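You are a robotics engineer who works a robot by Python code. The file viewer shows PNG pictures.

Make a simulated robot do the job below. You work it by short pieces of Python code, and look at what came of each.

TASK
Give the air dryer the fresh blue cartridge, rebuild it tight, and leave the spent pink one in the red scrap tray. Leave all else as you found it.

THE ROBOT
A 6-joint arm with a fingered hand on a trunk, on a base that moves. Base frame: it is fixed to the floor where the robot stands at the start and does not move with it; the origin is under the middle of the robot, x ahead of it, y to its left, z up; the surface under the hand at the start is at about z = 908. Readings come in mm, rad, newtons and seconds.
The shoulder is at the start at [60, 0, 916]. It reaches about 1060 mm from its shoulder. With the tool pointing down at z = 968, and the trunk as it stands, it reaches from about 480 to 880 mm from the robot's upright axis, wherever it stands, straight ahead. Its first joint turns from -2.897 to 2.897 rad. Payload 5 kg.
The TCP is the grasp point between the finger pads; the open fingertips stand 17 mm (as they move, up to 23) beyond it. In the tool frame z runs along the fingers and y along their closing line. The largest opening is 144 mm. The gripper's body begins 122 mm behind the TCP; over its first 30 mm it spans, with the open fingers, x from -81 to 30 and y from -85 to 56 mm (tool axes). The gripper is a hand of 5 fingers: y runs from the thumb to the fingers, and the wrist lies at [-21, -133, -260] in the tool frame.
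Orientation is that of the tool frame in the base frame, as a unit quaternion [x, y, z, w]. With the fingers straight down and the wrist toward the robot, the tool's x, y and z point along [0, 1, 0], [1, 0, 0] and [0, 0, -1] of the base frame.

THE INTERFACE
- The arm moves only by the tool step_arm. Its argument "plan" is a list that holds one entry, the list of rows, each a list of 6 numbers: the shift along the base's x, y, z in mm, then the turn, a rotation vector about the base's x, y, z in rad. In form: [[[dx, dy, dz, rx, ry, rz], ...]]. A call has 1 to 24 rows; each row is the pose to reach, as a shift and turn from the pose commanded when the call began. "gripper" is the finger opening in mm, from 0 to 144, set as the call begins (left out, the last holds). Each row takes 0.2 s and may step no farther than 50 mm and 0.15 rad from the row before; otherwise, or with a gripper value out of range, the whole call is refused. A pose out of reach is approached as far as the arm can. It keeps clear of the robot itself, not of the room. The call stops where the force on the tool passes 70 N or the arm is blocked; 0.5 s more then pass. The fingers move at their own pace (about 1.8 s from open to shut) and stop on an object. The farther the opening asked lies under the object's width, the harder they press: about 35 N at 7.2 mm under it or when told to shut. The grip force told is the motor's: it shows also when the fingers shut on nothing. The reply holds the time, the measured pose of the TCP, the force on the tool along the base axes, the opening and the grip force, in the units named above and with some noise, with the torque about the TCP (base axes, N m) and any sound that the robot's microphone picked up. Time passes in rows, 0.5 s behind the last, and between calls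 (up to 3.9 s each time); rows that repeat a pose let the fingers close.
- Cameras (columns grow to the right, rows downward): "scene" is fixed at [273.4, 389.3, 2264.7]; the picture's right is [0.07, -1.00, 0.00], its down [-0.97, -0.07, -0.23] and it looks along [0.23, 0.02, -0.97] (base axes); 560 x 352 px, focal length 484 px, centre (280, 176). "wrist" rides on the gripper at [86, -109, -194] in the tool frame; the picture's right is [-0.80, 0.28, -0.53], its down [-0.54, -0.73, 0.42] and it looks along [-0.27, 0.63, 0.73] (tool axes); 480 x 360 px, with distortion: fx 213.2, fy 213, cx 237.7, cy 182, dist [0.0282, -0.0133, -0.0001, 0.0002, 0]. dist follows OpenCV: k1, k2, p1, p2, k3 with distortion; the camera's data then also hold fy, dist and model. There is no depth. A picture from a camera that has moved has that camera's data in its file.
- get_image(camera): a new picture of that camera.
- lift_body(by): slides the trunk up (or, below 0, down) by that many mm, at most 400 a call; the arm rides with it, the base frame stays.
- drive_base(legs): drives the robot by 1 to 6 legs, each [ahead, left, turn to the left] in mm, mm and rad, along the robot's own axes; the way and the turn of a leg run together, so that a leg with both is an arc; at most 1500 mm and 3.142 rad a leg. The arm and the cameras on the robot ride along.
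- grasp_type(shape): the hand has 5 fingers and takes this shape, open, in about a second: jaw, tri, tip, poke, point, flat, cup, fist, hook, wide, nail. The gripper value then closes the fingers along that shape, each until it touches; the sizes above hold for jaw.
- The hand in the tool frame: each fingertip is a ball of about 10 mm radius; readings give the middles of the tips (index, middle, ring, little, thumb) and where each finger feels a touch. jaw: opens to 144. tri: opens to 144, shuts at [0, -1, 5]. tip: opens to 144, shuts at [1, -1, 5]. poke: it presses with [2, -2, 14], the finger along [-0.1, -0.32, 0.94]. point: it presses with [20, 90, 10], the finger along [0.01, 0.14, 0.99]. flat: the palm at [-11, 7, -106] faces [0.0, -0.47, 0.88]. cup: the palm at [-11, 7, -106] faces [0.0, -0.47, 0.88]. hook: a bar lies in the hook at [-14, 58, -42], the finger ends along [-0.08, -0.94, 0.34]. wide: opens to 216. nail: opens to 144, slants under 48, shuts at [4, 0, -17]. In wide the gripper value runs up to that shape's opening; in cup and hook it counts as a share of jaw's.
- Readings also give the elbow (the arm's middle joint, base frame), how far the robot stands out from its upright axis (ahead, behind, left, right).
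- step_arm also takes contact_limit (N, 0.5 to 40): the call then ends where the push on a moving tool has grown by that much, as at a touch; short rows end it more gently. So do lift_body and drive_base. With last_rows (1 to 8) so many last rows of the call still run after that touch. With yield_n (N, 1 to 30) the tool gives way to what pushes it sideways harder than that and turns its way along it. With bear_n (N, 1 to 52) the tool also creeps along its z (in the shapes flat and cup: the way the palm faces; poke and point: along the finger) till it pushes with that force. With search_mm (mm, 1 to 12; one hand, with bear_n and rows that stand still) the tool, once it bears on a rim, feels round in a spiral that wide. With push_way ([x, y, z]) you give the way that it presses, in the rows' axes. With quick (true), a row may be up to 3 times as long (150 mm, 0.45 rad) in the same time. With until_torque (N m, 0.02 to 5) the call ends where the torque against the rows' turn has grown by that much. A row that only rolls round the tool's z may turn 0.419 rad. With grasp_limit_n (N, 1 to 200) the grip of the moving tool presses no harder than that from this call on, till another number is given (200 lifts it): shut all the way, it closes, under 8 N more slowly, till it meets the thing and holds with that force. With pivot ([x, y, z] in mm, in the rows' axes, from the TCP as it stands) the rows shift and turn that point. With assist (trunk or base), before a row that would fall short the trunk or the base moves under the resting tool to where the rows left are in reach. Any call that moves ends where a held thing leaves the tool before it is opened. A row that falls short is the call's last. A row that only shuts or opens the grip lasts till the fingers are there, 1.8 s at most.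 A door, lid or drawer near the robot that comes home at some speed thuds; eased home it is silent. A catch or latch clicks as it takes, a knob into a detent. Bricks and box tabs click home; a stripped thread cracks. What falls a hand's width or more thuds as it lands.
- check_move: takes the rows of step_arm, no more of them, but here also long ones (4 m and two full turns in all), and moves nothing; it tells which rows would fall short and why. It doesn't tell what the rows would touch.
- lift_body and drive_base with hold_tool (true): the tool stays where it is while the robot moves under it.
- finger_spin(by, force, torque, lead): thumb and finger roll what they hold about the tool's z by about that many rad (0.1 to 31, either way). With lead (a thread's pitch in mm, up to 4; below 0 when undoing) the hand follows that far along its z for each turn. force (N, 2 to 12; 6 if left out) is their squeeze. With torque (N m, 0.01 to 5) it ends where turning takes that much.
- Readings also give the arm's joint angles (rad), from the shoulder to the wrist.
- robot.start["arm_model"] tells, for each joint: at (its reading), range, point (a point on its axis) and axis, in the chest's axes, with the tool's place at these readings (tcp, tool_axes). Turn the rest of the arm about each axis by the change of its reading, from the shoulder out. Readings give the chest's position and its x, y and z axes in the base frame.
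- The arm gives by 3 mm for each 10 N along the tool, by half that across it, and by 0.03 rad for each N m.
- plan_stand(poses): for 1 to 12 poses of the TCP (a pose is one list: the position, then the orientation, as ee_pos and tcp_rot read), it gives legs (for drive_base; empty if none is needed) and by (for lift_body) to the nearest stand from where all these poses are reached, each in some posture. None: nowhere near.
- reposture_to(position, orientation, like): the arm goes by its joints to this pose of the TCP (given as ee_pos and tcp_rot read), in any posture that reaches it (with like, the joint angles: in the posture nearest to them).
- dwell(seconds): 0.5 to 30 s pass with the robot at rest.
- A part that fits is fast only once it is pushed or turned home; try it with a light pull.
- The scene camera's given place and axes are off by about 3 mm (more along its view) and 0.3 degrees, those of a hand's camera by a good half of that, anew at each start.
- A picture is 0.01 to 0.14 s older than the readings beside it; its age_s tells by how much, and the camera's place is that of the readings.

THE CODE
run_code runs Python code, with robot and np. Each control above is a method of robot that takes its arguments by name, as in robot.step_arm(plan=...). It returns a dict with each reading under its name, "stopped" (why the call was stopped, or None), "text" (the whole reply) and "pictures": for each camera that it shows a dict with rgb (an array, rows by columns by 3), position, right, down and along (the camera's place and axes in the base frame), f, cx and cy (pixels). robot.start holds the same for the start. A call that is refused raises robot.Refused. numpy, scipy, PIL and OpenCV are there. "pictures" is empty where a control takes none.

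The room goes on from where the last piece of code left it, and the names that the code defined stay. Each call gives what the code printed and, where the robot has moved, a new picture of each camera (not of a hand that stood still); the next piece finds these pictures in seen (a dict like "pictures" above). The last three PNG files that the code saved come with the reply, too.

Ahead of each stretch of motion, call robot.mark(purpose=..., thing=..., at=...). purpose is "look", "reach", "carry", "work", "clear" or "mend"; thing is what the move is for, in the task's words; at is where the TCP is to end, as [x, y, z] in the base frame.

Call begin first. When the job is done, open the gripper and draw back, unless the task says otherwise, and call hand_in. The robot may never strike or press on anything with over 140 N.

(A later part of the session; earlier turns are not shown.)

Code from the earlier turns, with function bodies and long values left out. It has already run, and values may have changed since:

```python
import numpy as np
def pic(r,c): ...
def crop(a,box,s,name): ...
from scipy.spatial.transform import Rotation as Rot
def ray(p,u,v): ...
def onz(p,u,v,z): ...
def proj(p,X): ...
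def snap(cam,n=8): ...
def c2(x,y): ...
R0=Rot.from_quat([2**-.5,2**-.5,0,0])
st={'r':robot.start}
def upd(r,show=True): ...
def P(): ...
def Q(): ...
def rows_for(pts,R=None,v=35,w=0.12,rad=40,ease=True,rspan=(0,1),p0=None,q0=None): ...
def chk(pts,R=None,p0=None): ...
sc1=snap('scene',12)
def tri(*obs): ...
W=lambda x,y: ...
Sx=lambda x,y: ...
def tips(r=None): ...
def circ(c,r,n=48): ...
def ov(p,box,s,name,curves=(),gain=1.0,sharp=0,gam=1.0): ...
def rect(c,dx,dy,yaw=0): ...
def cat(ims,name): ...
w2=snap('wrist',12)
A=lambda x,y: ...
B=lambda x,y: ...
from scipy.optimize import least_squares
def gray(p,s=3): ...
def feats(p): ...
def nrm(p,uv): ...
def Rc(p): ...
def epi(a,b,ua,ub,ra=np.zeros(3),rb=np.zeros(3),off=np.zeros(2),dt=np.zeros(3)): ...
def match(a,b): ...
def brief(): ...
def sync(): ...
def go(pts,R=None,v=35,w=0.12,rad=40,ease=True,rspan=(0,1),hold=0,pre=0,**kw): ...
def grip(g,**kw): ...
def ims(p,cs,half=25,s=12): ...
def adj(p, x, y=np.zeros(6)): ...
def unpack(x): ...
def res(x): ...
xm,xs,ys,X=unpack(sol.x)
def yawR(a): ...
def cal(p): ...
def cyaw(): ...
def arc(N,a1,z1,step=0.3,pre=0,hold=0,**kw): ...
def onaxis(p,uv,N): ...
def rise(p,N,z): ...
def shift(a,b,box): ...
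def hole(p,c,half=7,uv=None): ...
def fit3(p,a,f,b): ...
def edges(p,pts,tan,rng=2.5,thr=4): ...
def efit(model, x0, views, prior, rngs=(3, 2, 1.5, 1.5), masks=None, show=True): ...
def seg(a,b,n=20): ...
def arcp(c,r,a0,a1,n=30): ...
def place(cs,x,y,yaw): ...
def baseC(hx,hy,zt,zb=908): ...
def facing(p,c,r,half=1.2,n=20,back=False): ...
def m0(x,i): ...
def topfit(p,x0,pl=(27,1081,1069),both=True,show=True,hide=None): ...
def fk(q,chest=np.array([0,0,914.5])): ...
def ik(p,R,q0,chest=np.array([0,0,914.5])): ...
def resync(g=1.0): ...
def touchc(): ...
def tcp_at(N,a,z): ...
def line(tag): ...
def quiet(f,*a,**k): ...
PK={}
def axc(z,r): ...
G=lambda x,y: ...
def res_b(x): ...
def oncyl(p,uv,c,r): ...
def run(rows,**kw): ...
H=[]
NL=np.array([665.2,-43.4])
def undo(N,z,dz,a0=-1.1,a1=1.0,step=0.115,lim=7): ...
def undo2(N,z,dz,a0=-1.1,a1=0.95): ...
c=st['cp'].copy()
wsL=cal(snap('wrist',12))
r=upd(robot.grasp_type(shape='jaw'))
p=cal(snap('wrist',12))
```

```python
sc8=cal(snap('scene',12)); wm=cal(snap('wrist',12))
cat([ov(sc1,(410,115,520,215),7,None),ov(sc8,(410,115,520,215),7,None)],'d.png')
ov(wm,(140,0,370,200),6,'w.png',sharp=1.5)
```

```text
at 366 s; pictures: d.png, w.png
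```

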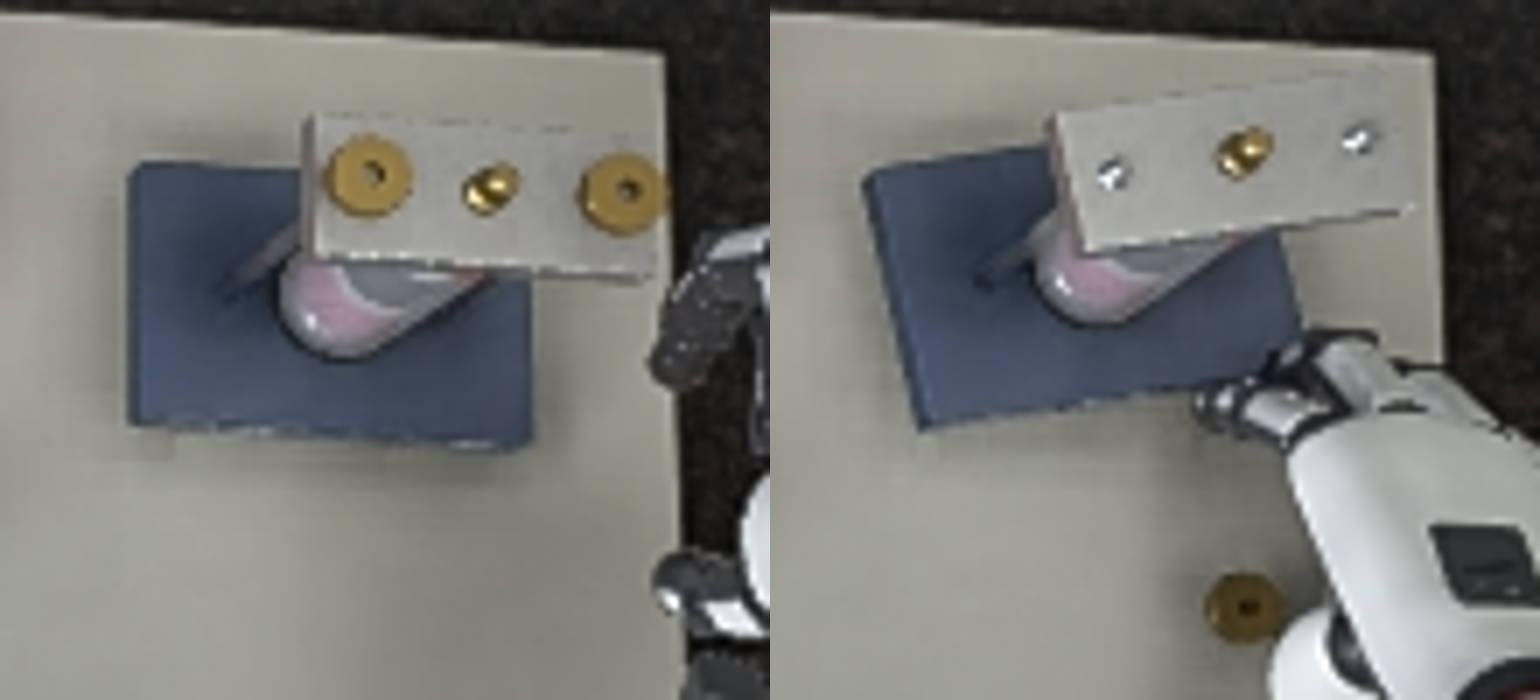

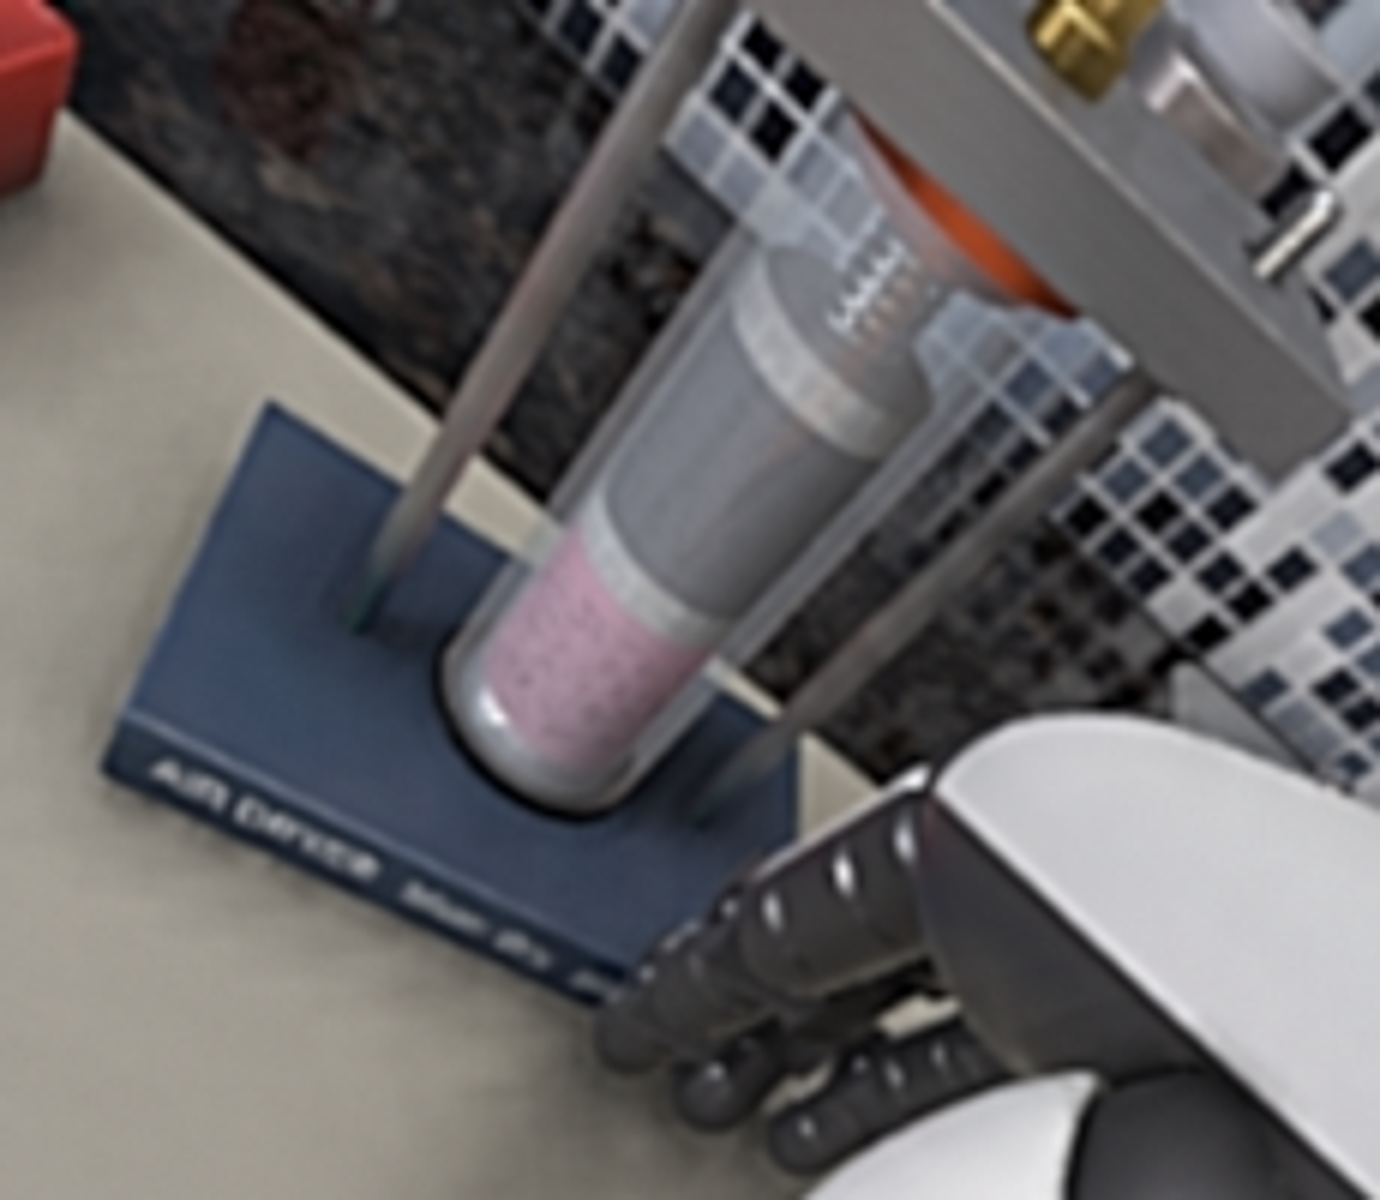

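```python
class Halt(Exception): pass
_run=run
def run(rows,**kw):
    r=_run(rows,**kw)
    if r['stopped'] and not (('contact_limit' in kw or 'until_torque' in kw or 'search_mm' in kw) and 'left the tool' not in r['stopped']): raise Halt(r['stopped'])
    return r
G=lambda x,y:(140+x/6,y/6); Gs=lambda x,y:(410+(x-770)/7,115+y/7)
def res_d(x):
    cx,cy,yaw=x[:3]
    M=place([np.array([[-54,79,931],[54,79,931],[0,46,931],[0,-46,931],[-27,62,1081],[27,62,1081],[-27,-62,1081],[0,46,1087],[0,-46,1087]])],cx,cy,yaw)[0]
    return np.r_[(proj(wm,M[:4])-[G(128,712),G(272,400),G(356,628),G(700,820)]).ravel(),(proj(sc8,M[4:])-[Gs(1087,248),Gs(1057,114),Gs(1412,209),Gs(1113,175),Gs(1358,137)]).ravel()]
s=least_squares(res_d,[680,-85,0.2]); print(s.x.round(3).tolist(),s.fun)
C=s.x[:2].copy(); DY=float(s.x[2])
robot.mark(purpose='mend',thing='draw the fingers back from the dryer base',at=[545,-145,1135])
go([[538,-148,1140],[C[0]-25,C[1]-8,1145]],yawR(DY),v=45,rad=70,pre=1,gripper=84,rspan=(0.3,1))
resync(0.7)
p=cal(snap('wrist',12)); print(st['r']['fingertips'])
ov(p,(130,150,270,290),8,'w.png',[rect([*C,1081],54,124,DY)],sharp=1.5,gam=0.7)
```

```text
[680.961, -86.952, 0.214] [-0.4 -0.1 -0.2 -0.  -0.5 -0.8 -1.   0.1  0.3  0.6 -0.1 -0.3  1.4 -0.5  1.2 -0.6  1.5 -0.1]
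t 369.9 pos [ 653.9  -92.1 1144.7] err [-2.1  2.9 -0.3] rv [0.003, 0.011, 0.215] F [0.9, 0.6, 1.1] T [0.01, 0.0, 0.0] w 83.4 gf 0.0 touch []  {}
[[7.9, 52.0, 5.4], [-15.5, 52.4, 5.6], [-39.1, 53.8, -0.5], [-60.0, 56.2, -17.7], [0.0, -54.5, 3.9]]
at 370 s; pictures: scene, wrist, w.png
```

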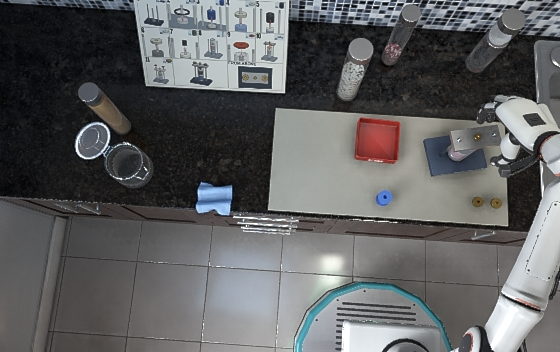

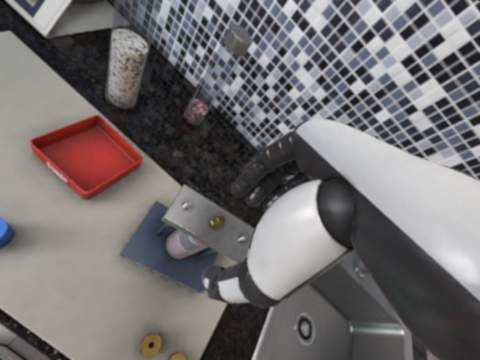

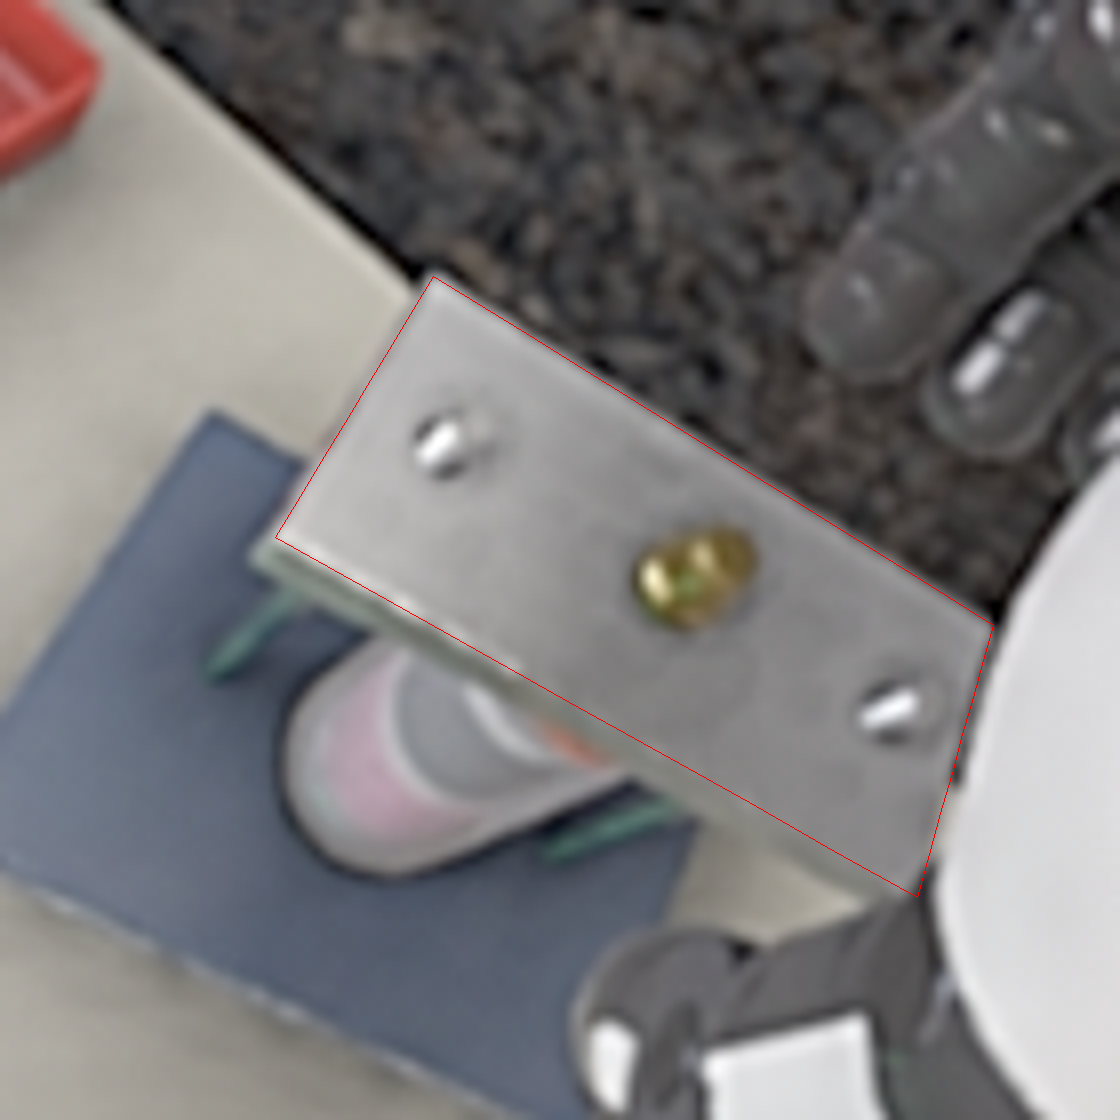

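```python
robot.mark(purpose='reach',thing='top plate of the air dryer',at=[681,-87,1080])
ux=np.array([np.cos(DY),np.sin(DY)]); uy=np.array([-np.sin(DY),np.cos(DY)])
g=C+1.0*ux+2*uy
go([[*g,1125],[*g,1080.5]],yawR(DY),v=20,rad=25,gripper=76)
e=P()-st['cp']; 
if np.linalg.norm(st['r']['ft_force'])>3 or st['r'].get('touch'): raise Halt('touch')
a=cal(snap('wrist',6))
grip(40,grasp_limit_n=14)
b=cal(snap('wrist',6)); PK['plate_grasp']=(P(),Q(),st['cp'].copy(),b)
cat([ov(w,(140,150,280,300),5,None,[rect([*C,1081],54,124,DY)],sharp=1.5,gam=0.7) for w in (a,b)],'w.png')
```

```text
t 372.0 pos [ 681.1  -86.2 1082.3] err [-0.4 -1.4  1.8] rv [-0.004, -0.007, 0.215] F [-0.8, 0.4, 0.2] T [0.01, -0.03, 0.0] w 76.0 gf 0.0 touch []  {}
t 373.5 pos [ 681.   -86.3 1082.4] err [-0.5 -1.5  1.9] rv [-0.004, -0.007, 0.215] F [-0.62, -0.16, 0.25] T [0.04, -0.05, 0.05] w 45.2 gf 14.0 touch [(0, [9.2, 24.5, 6.5]), (1, [-16.3, 24.2, 5.8]), (2, [-39.0, 24.0, 4.0]), (4, [-0.2, -30.5, 4.1])]  {}
at 374 s; pictures: scene, wrist, w.png
```

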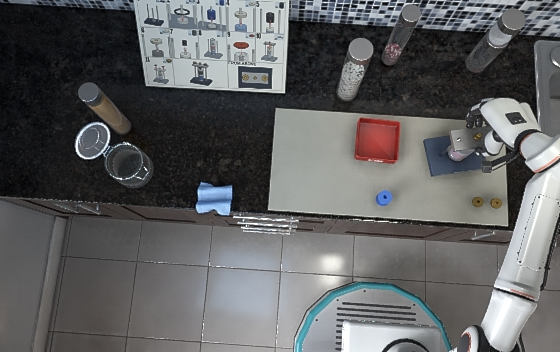

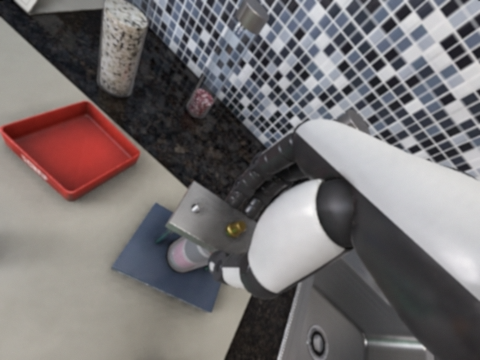

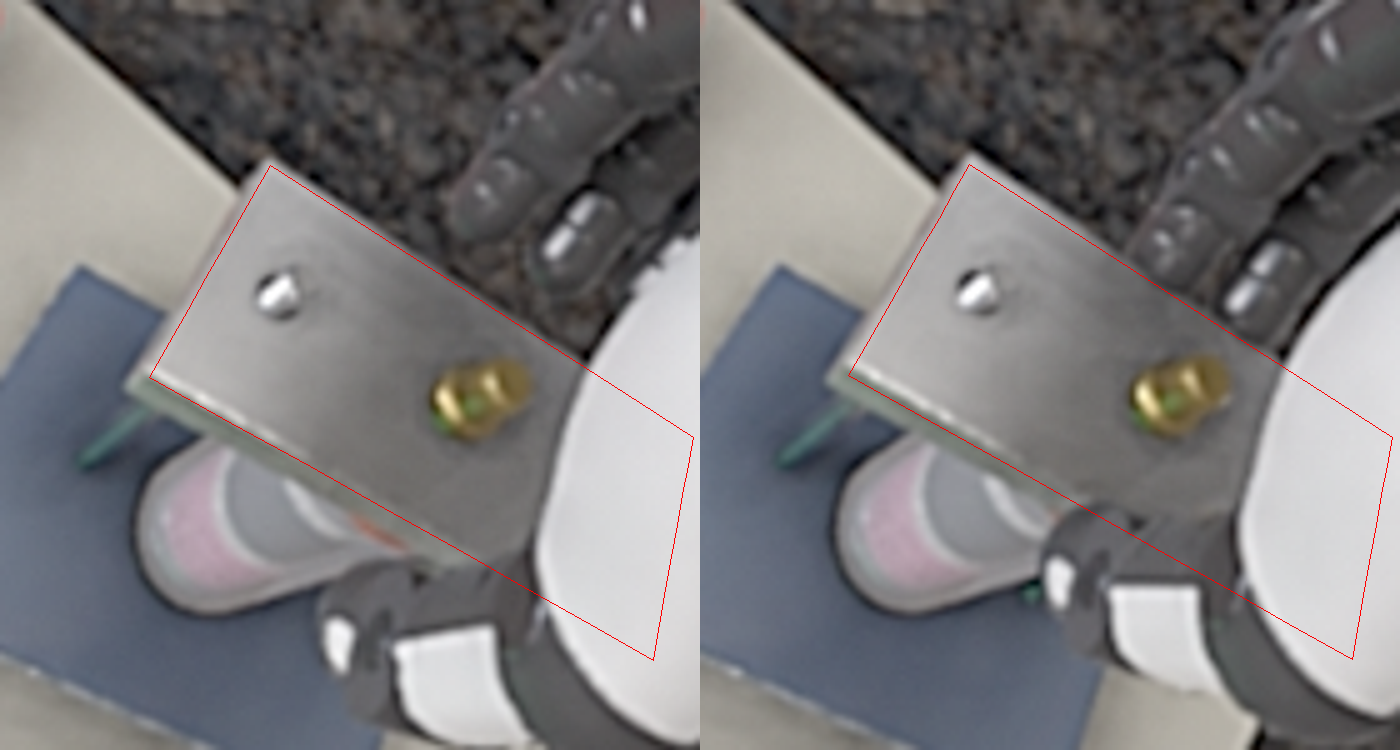

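```python
robot.mark(purpose='carry',thing='top plate to the mat',at=[560,270,925])
c=st['cp'].copy()
go([c+[0,0,34]],None,v=6,contact_limit=10)
p=cal(snap('wrist',8)); PK['plate_up']=p
ov(p,(140,150,280,310),7,'w.png',sharp=1.5,gam=0.7)
```

```text
t 375.5 pos [ 682.9  -86.9 1115.3] err [ 1.4 -2.1  0.8] rv [-0.004, -0.004, 0.215] F [-0.9, 0.0, -2.2] T [-0.01, -0.01, -0.03] w 44.7 gf 14.0 touch [(0, [8.6, 24.9, 5.5]), (1, [-15.7, 24.5, 6.3]), (2, [-39.3, 24.3, 4.6]), (4, [-0.6, -29.3, 3.9])]  {}
at 376 s; pictures: scene, wrist, w.png
```

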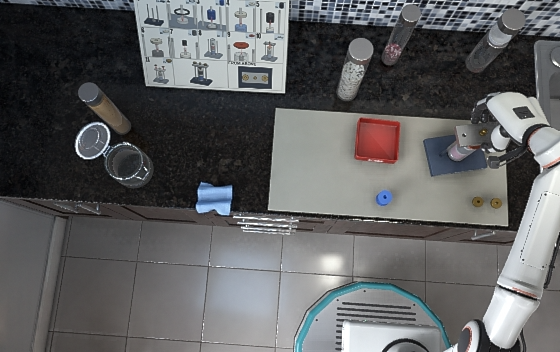

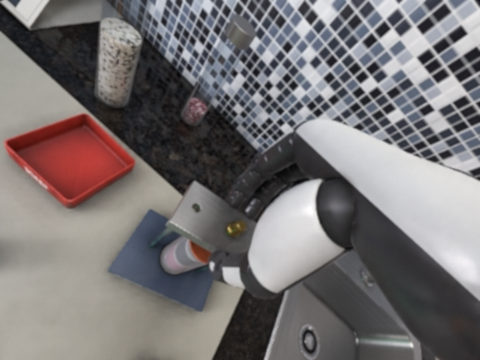

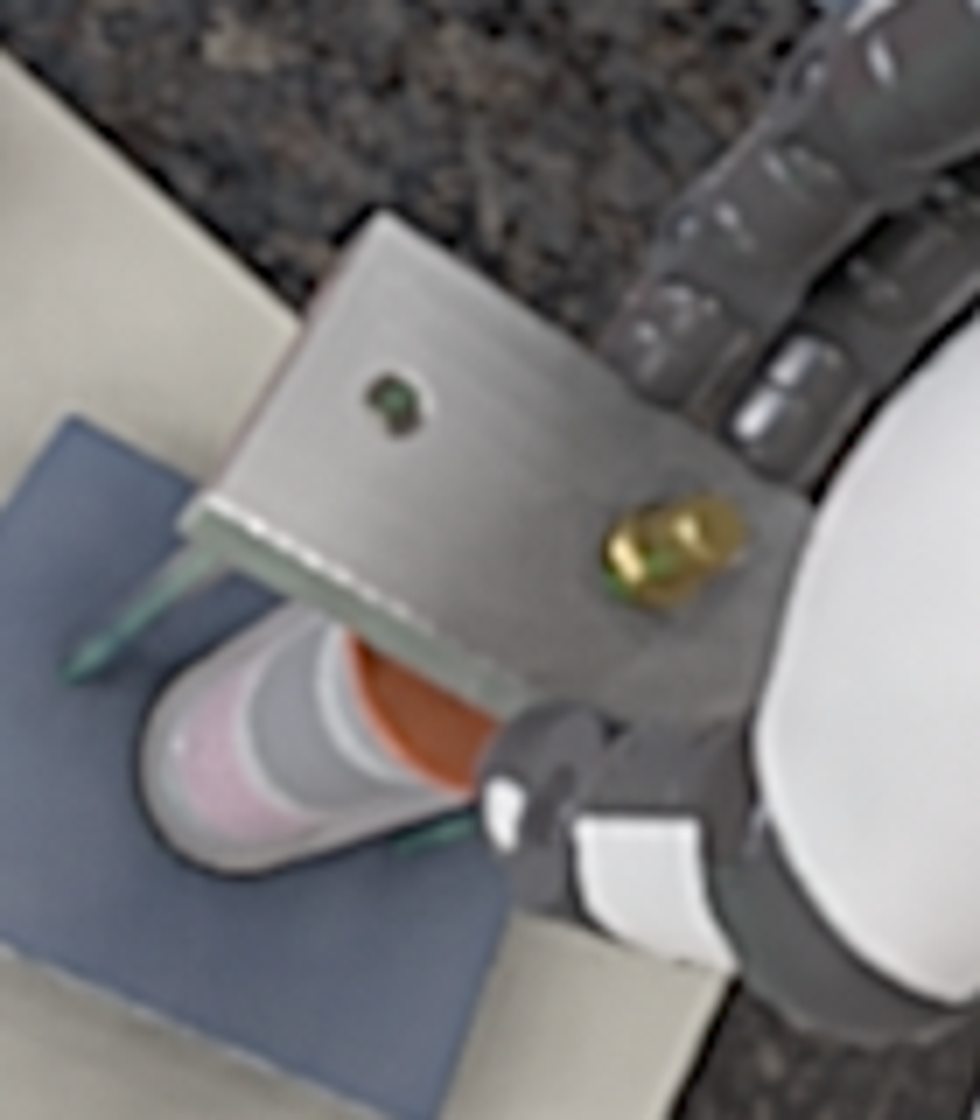

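```python
print(onz(PK['nutR_pic'],190+345/8,190+318/8,924),onz(wm,130+830/8,150+590/8,924))
s=cal(snap('scene',12))
for c in ([544,-201,924],[542,-148,924]):
    u,v=proj(s,c)[0]; x0,y0=int(u)-8,int(v)-8; a=s['rgb'][y0:y0+16,x0:x0+16]; m=np.clip(a[...,0]-a[...,2]-25,0,25); yy,xx=np.mgrid[y0:y0+16,x0:x0+16]+.5
    print(onz(s,(m*xx).sum()/m.sum(),(m*yy).sum()/m.sum(),920))
go([[560,-172,1130],[545,-175,960]],yawR(0.0),v=32,rad=90,rspan=(0.1,0.8))
resync(0.7)
p=cal(snap('wrist',8))
ov(p,(140,150,280,310),7,'w.png',[circ([543,-148,924],14.5),circ([544,-201,924],14.5)],sharp=1.5,gam=0.7)
```

```text
[ 545.1 -202.   924. ] [ 551. -148.  924.]
[ 546.4 -202.8  920. ]
[ 546.4 -151.   920. ]
t 378.4 pos [ 545.3 -178.9  962.1] err [ 0.3 -3.9  2.1] rv [-0.003, -0.006, -0.003] F [-0.6, 0.9, -2.1] T [0.03, -0.03, 0.01] w 44.7 gf 13.9 touch [(0, [9.2, 23.6, 5.6]), (1, [-17.2, 24.0, 6.2]), (2, [-38.8, 23.9, 5.0]), (4, [-0.4, -29.5, 4.1])]  {}
at 378 s; pictures: scene, wrist, w.png
```

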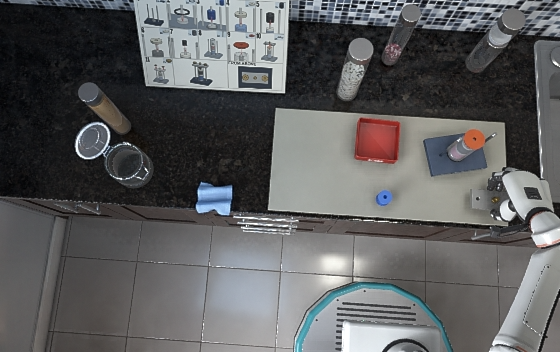

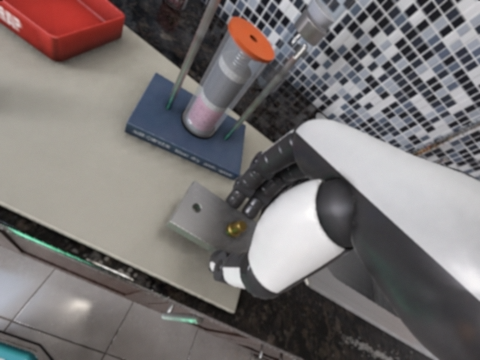

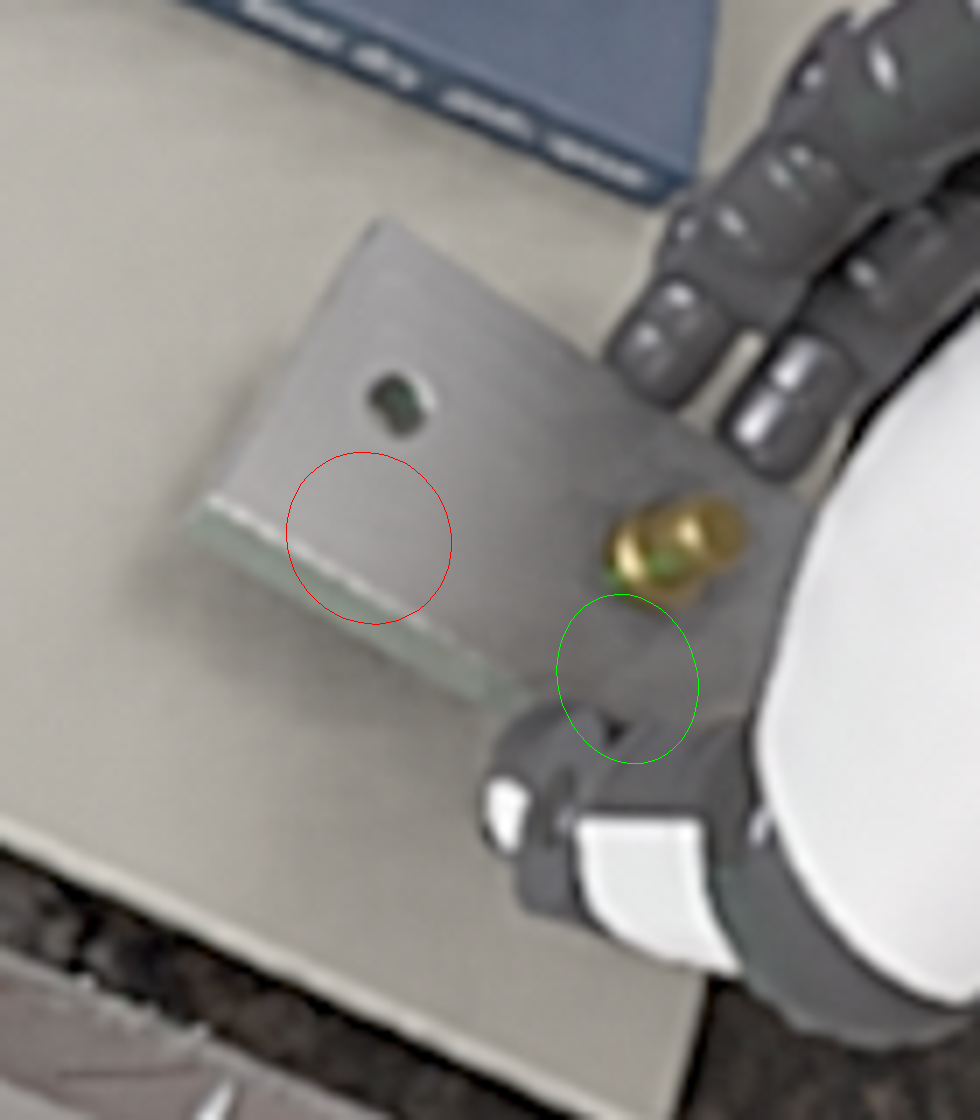

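```python
wt=cal(snap('wrist',16)); st_=cal(snap('scene',12))
go([[547,-176,932]],R0,v=4,ease=False,contact_limit=3)
ov(wt,(150,0,330,150),8,'v.png',sharp=1.5)
ov(st_,(420,118,505,185),14,'d.png')
```

```text
t 380.4 pos [ 547.  -175.3  942.1] err [0.6 1.3 0. ] rv [-0.004, -0.004, -0.003] F [-0.1, -0.3, -1.7] T [-0.06, -0.02, -0.02] w 45.2 gf 13.3 touch [(0, [8.5, 25.0, 6.0]), (1, [-16.1, 24.2, 5.1]), (2, [-37.9, 22.7, 4.5]), (4, [0.3, -28.8, 5.1])] stopped in row 8: the force on the tool changed by as much as was asked; th {}
at 380 s; pictures: scene, wrist, v.png, d.png
```

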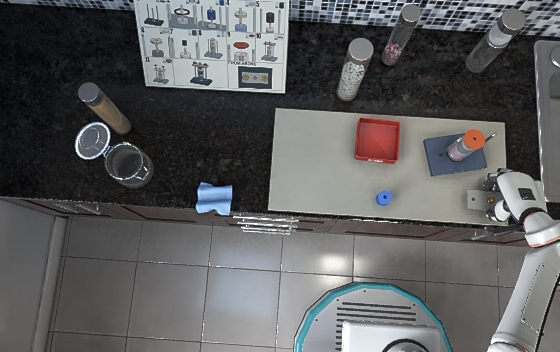

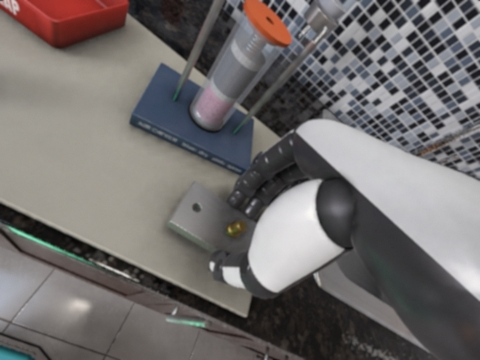

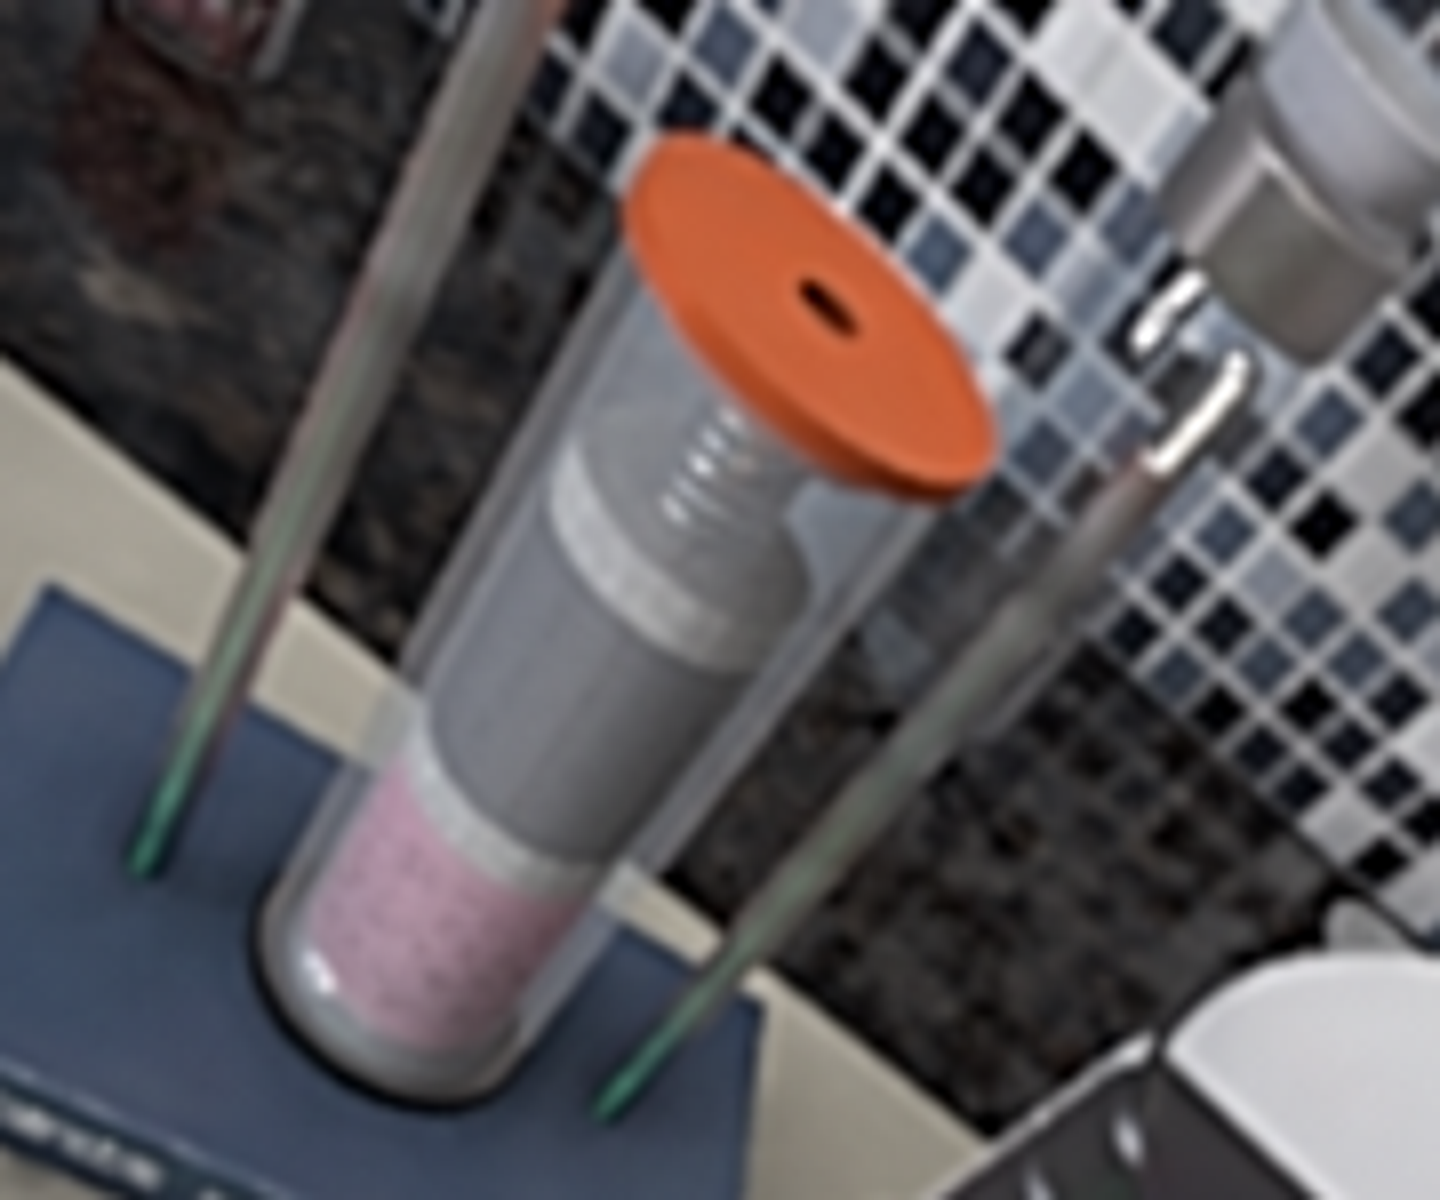

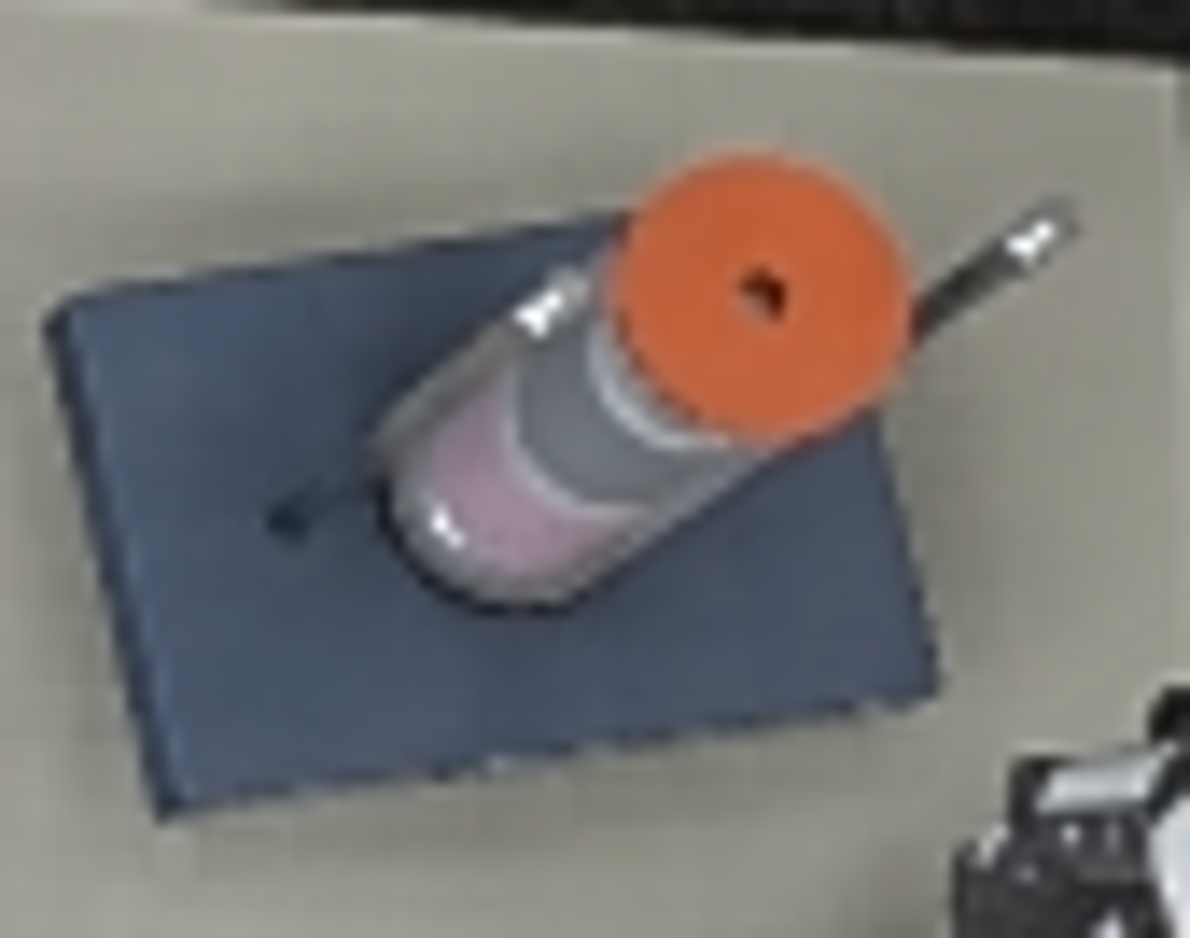

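```python
robot.mark(purpose='clear',thing='top plate',at=[547,-176,990])
go([st['cp']+[0,0,-1.5]],None,hold=3,gripper=76)
PK['plate_park']=(P(),Q(),cal(snap('wrist',8)))
def tcirc(c,r,tx,ty,a0=0,a1=2*np.pi,n=60,dz=0):
    return Rot.from_rotvec([tx,ty,0]).apply(arcp([0,0,dz],r,a0,a1,n))+c
def ang(p,c): return np.arctan2(*(p['position']-c)[[1,0]])
vw=[wt,st_]
def mg(x,i):
    c=x[:3]; a=ang(vw[i],c)
    return [tcirc(c,x[3],x[5],x[6],a+np.pi-1.4,a+np.pi+1.4,40),tcirc(c,x[3],x[5],x[6],a-1.2,a+1.2,40,-x[4]),tcirc(c,3,x[5],x[6],n=16)]
print(tri((wt,150+828/8,308/8),(st_,420+765/14,118+294/14)))
x=efit(mg,[681,-87,1069,26,4,0,0],vw,[5,5,8,3,3,.03,.03]); GK=x
cat([ov(wt,(215,5,290,80),9,None,mg(x,0),sharp=1),ov(st_,(455,120,495,160),16,None,mg(x,1))],'w.png')
```

```text
t 381.7 pos [ 548.7 -176.3  940.1] err [ 2.3  0.3 -0.5] rv [-0.004, -0.004, -0.003] F [-0.17, -0.09, 0.71] T [0.0, 0.01, -0.01] w 72.7 gf 0.0 touch []  {}
(array([ 681.4,  -86.4, 1068.3]), [0.2, 0.4])
fit [680.811, -85.979, 1069.038, 26.627, 4.887, -0.002, 0.021] n [79, 89] med px 0.15
at 382 s; pictures: scene, wrist, w.png
```

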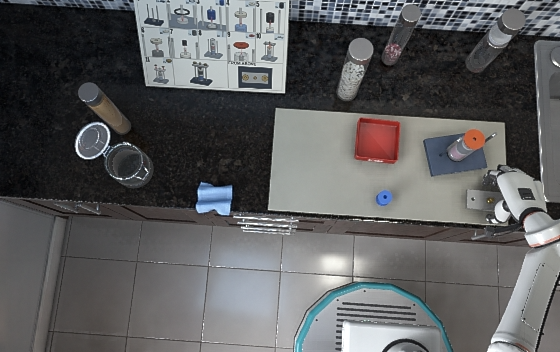

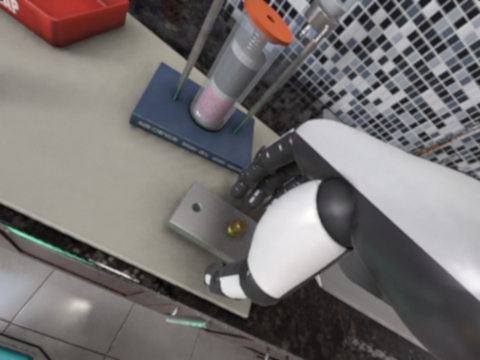

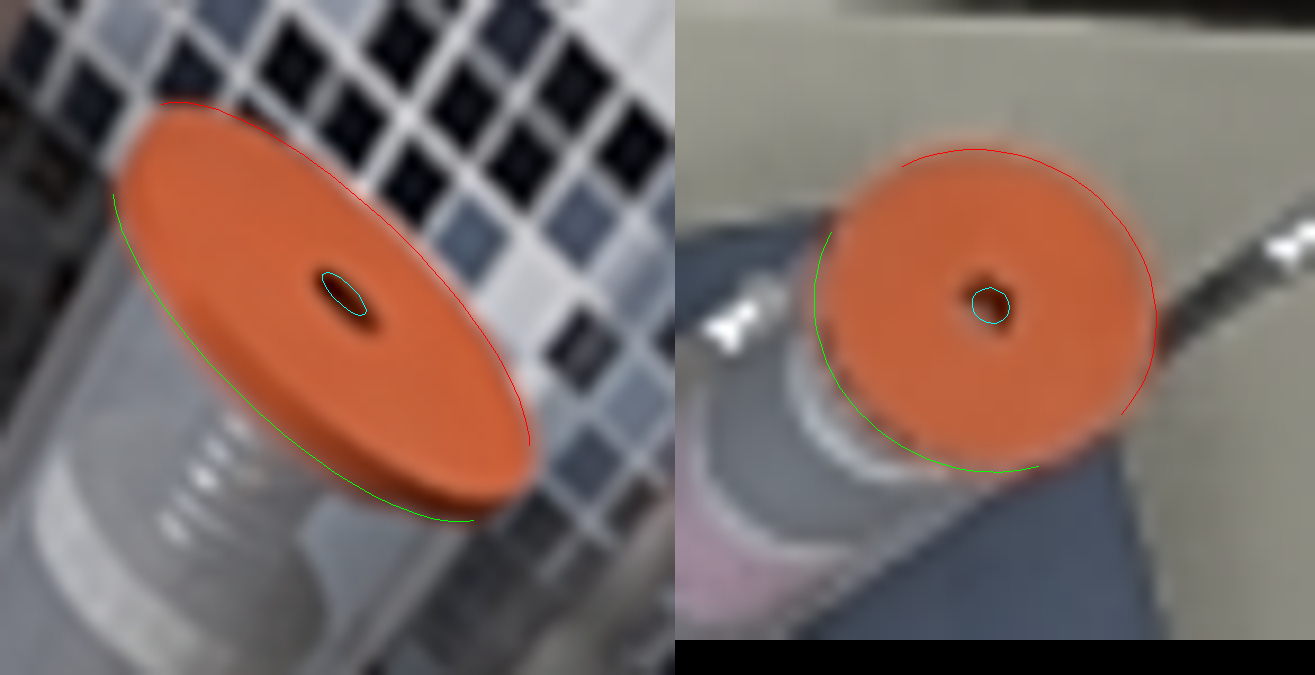

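```python
camT=np.array(w2['position'])-np.array([670.1,-139.9,1119.4])
def tcp_of(p,raw=False):
    # recover the tool pose from a calibrated wrist picture
    M=Rc(p)@Rot.from_rotvec(xm[:3]).as_matrix().T; pos=p['position']-M@xm[3:6]
    Rt=Rot.from_matrix(M@MT.T); return pos-Rt.apply(CT),Rt
r=st['r']; pw=robot.get_image(camera='wrist')['pictures']['wrist']
U,_,Vt=np.linalg.svd(Q().inv().as_matrix()@Rc(pw)); MT=U@Vt; CT=Q().inv().apply(pw['position']-P()); print(CT)
out=[]
for i,(a,_,c) in enumerate(H[:12]):
    X=onz(c,*hole(c,[*NL,1099]),1096.7+0.33*(i+2)); t,Rt=tcp_of(c); out.append(Rt.inv().apply(X-t))
print(np.array(out).mean(0),np.array(out).std(0))
Cg=np.array([678.8,-86.6])
print(robot.check_move(plan=[rows_for([[548,-170,1130],[*Cg,1130],[*Cg,1052],[*Cg,1200],[570,270,1200],[570,270,1025]],yawR(DY),v=150,w=.3,rad=5,ease=False,rspan=(0,.2),p0=st['cp'],q0=st['cq'])])['text'])
```

```text
[  86.3 -108.6 -193. ]
Traceback (most recent call last):
  File "code46", line 11, in <module>
    X=onz(c,*hole(c,[*NL,1099]),1096.7+0.33*(i+2)); t,Rt=tcp_of(c); out.append(Rt.inv().apply(X-t))
             ~~~~^^^^^^^^^^^^^^
  File "code20", line 5, in hole
    x0,y0=int(round(u))-half,int(round(v))-half; a=g[y0:y0+2*half,x0:x0+2*half]
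              ~~~~~^^^
ValueError: cannot convert float NaN to integer
at 382 s; pictures: none, as the robot has not moved
```

```python
out=[]
for i,(a,_,c) in enumerate(H[:12]):
    try: X=onz(c,*hole(c,[*NL,1099],uv=(232.3,230.1)),1096.7+0.33*(i+2))
    except ValueError: continue
    t,Rt=tcp_of(c); out.append(Rt.inv().apply(X-t))
print(np.array(out).mean(0),np.array(out).std(0))
Cg=np.array([678.8,-86.6])
print(robot.check_move(plan=[rows_for([[548,-170,1130],[*Cg,1130],[*Cg,1052],[*Cg,1200],[570,270,1200],[570,270,1025]],yawR(DY),v=60,w=.3,rad=5,ease=False,rspan=(0,.2),p0=st['cp'],q0=st['cq'])[:24]])['text'])
print(robot.check_move(plan=[[[float(x) for x in np.r_[np.array([*Cg,1210])-st['cp'],0,0,DY]]]])['text'])
```

```text
[-1.   0.3  3.7] [0.3 0.6 0.8]
every row is in reach
fingertips at the last pose, as now bent (base frame): [[617.0, 289.0, 1018.0], [622.0, 266.0, 1018.0], [627.0, 243.0, 1023.0], [633.0, 223.0, 1041.0], [523.0, 260.0, 1019.0]]
every row is in reach
fingertips at the last pose, as now bent (base frame): [[726.0, -67.0, 1203.0], [731.0, -91.0, 1203.0], [736.0, -113.0, 1208.0], [742.0, -133.0, 1226.0], [632.0, -96.0, 1204.0]]
at 382 s; pictures: scene, wrist
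```

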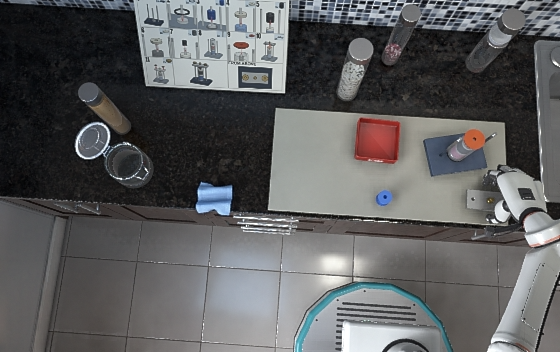

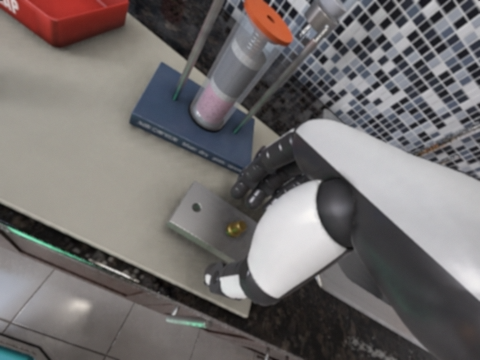

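```python
xm0=xm.copy(); xm=xm0.copy(); xm[3:]+=MT.T@np.array([0.9,-1.5,0])
C=np.array([678.8,-86.2])
def tcp_for(c,a,z,off=(-3,-2)): return np.array([*c,z])-yawR(a).apply([off[0],off[1],0])
robot.mark(purpose='reach',thing='clear tube with the red seal on it',at=[680,-83,1052])
resync(0.5)
g=tcp_for(C,DY,1052)
go([[548,-170,1135],[g[0],g[1],1135],[g[0],g[1],1100]],yawR(DY),v=45,rad=70,gripper=76,rspan=(0.2,0.9))
resync(0.7)
a=cal(snap('wrist',8))
go([g],yawR(DY),v=16,contact_limit=3)
b=cal(snap('wrist',8))
cat([ov(w,(150,160,280,310),5,None,[circ([*C,1068.5],26.3)],sharp=1.5,gam=0.7) for w in (a,b)],'w.png')
```

```text
t 384.3 pos [ 683.1  -82.6 1097.3] err [ 3.   0.2 -2.7] rv [-0.001, 0.001, 0.218] F [0.1, -0.9, -0.5] T [-0.04, 0.03, 0.0] w 75.9 gf 0.0 touch []  {}
t 386.6 pos [ 677.2  -81.1 1053.7] err [-2.9  1.7  1.7] rv [-0.001, -0.001, 0.218] F [-0.7, -0.3, -0.2] T [-0.01, -0.02, 0.03] w 75.9 gf 0.1 touch []  {}
at 387 s; pictures: scene, wrist, w.png
```

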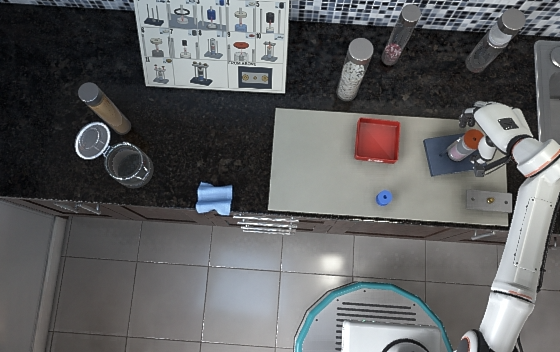

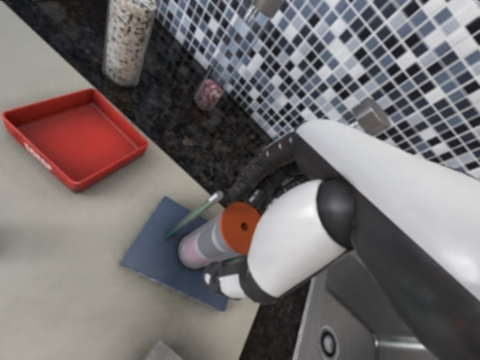

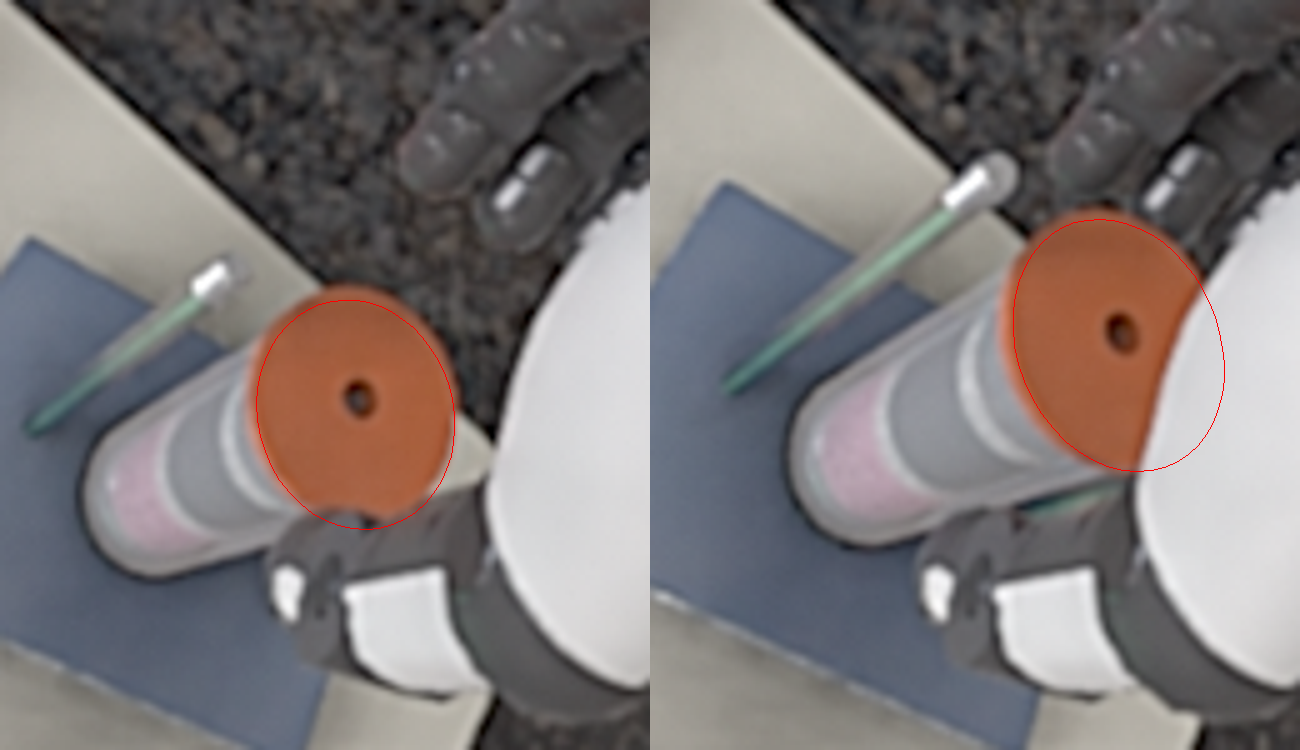

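```python
def settled():
    for i in range(3): pw=robot.get_image(camera='wrist')['pictures']['wrist']
    U,_,Vt=np.linalg.svd(Rc(pw)@MT.T); Rt=Rot.from_matrix(U@Vt); return pw['position']-Rt.apply(CT),Rt
def resync(g=0.7,gr=None):
    p,Rt=settled(); e=p-st['cp']; er=(Rt*st['cq'].inv()).as_rotvec(); print('   settled',p,'err',e,er.round(3).tolist())
    st['cp']=st['cp']+g*e; st['cq']=Rot.from_rotvec((g if gr is None else gr)*er)*st['cq']
print(P(),settled()[0],tcp_of(b)[0],tcp_of(a)[0],st['cp'])
for p,uv in ((a,(150+360/5,160+398/5)),(b,(150+472/5,160+333/5))):
    X=onz(p,*uv,1068.5); t,Rt=tcp_of(p); print(X,Rt.inv().apply(X-t))
print(tri((a,150+360/5,160+398/5),(b,150+472/5,160+333/5),(adj(wt,np.r_[0,0,0,xm[3:]-xm0[3:]]),150+828/8,308/8)))
```

```text
[ 677.2  -81.1 1053.7] [ 679.2  -81.6 1053.6] [ 679.2  -81.6 1053.6] [ 684.3  -80.4 1098.7] [ 680.1  -82.8 1052. ]
[ 680.8  -84.5 1068.5] [-3.3 -4.3 30.2]
[ 679.5  -85.1 1068.5] [ -3.6  -0.5 -14.9]
(array([ 680.7,  -85.3, 1067.8]), [0.7, 0.6, 0.5])
at 387 s; pictures: none, as the robot has not moved
```

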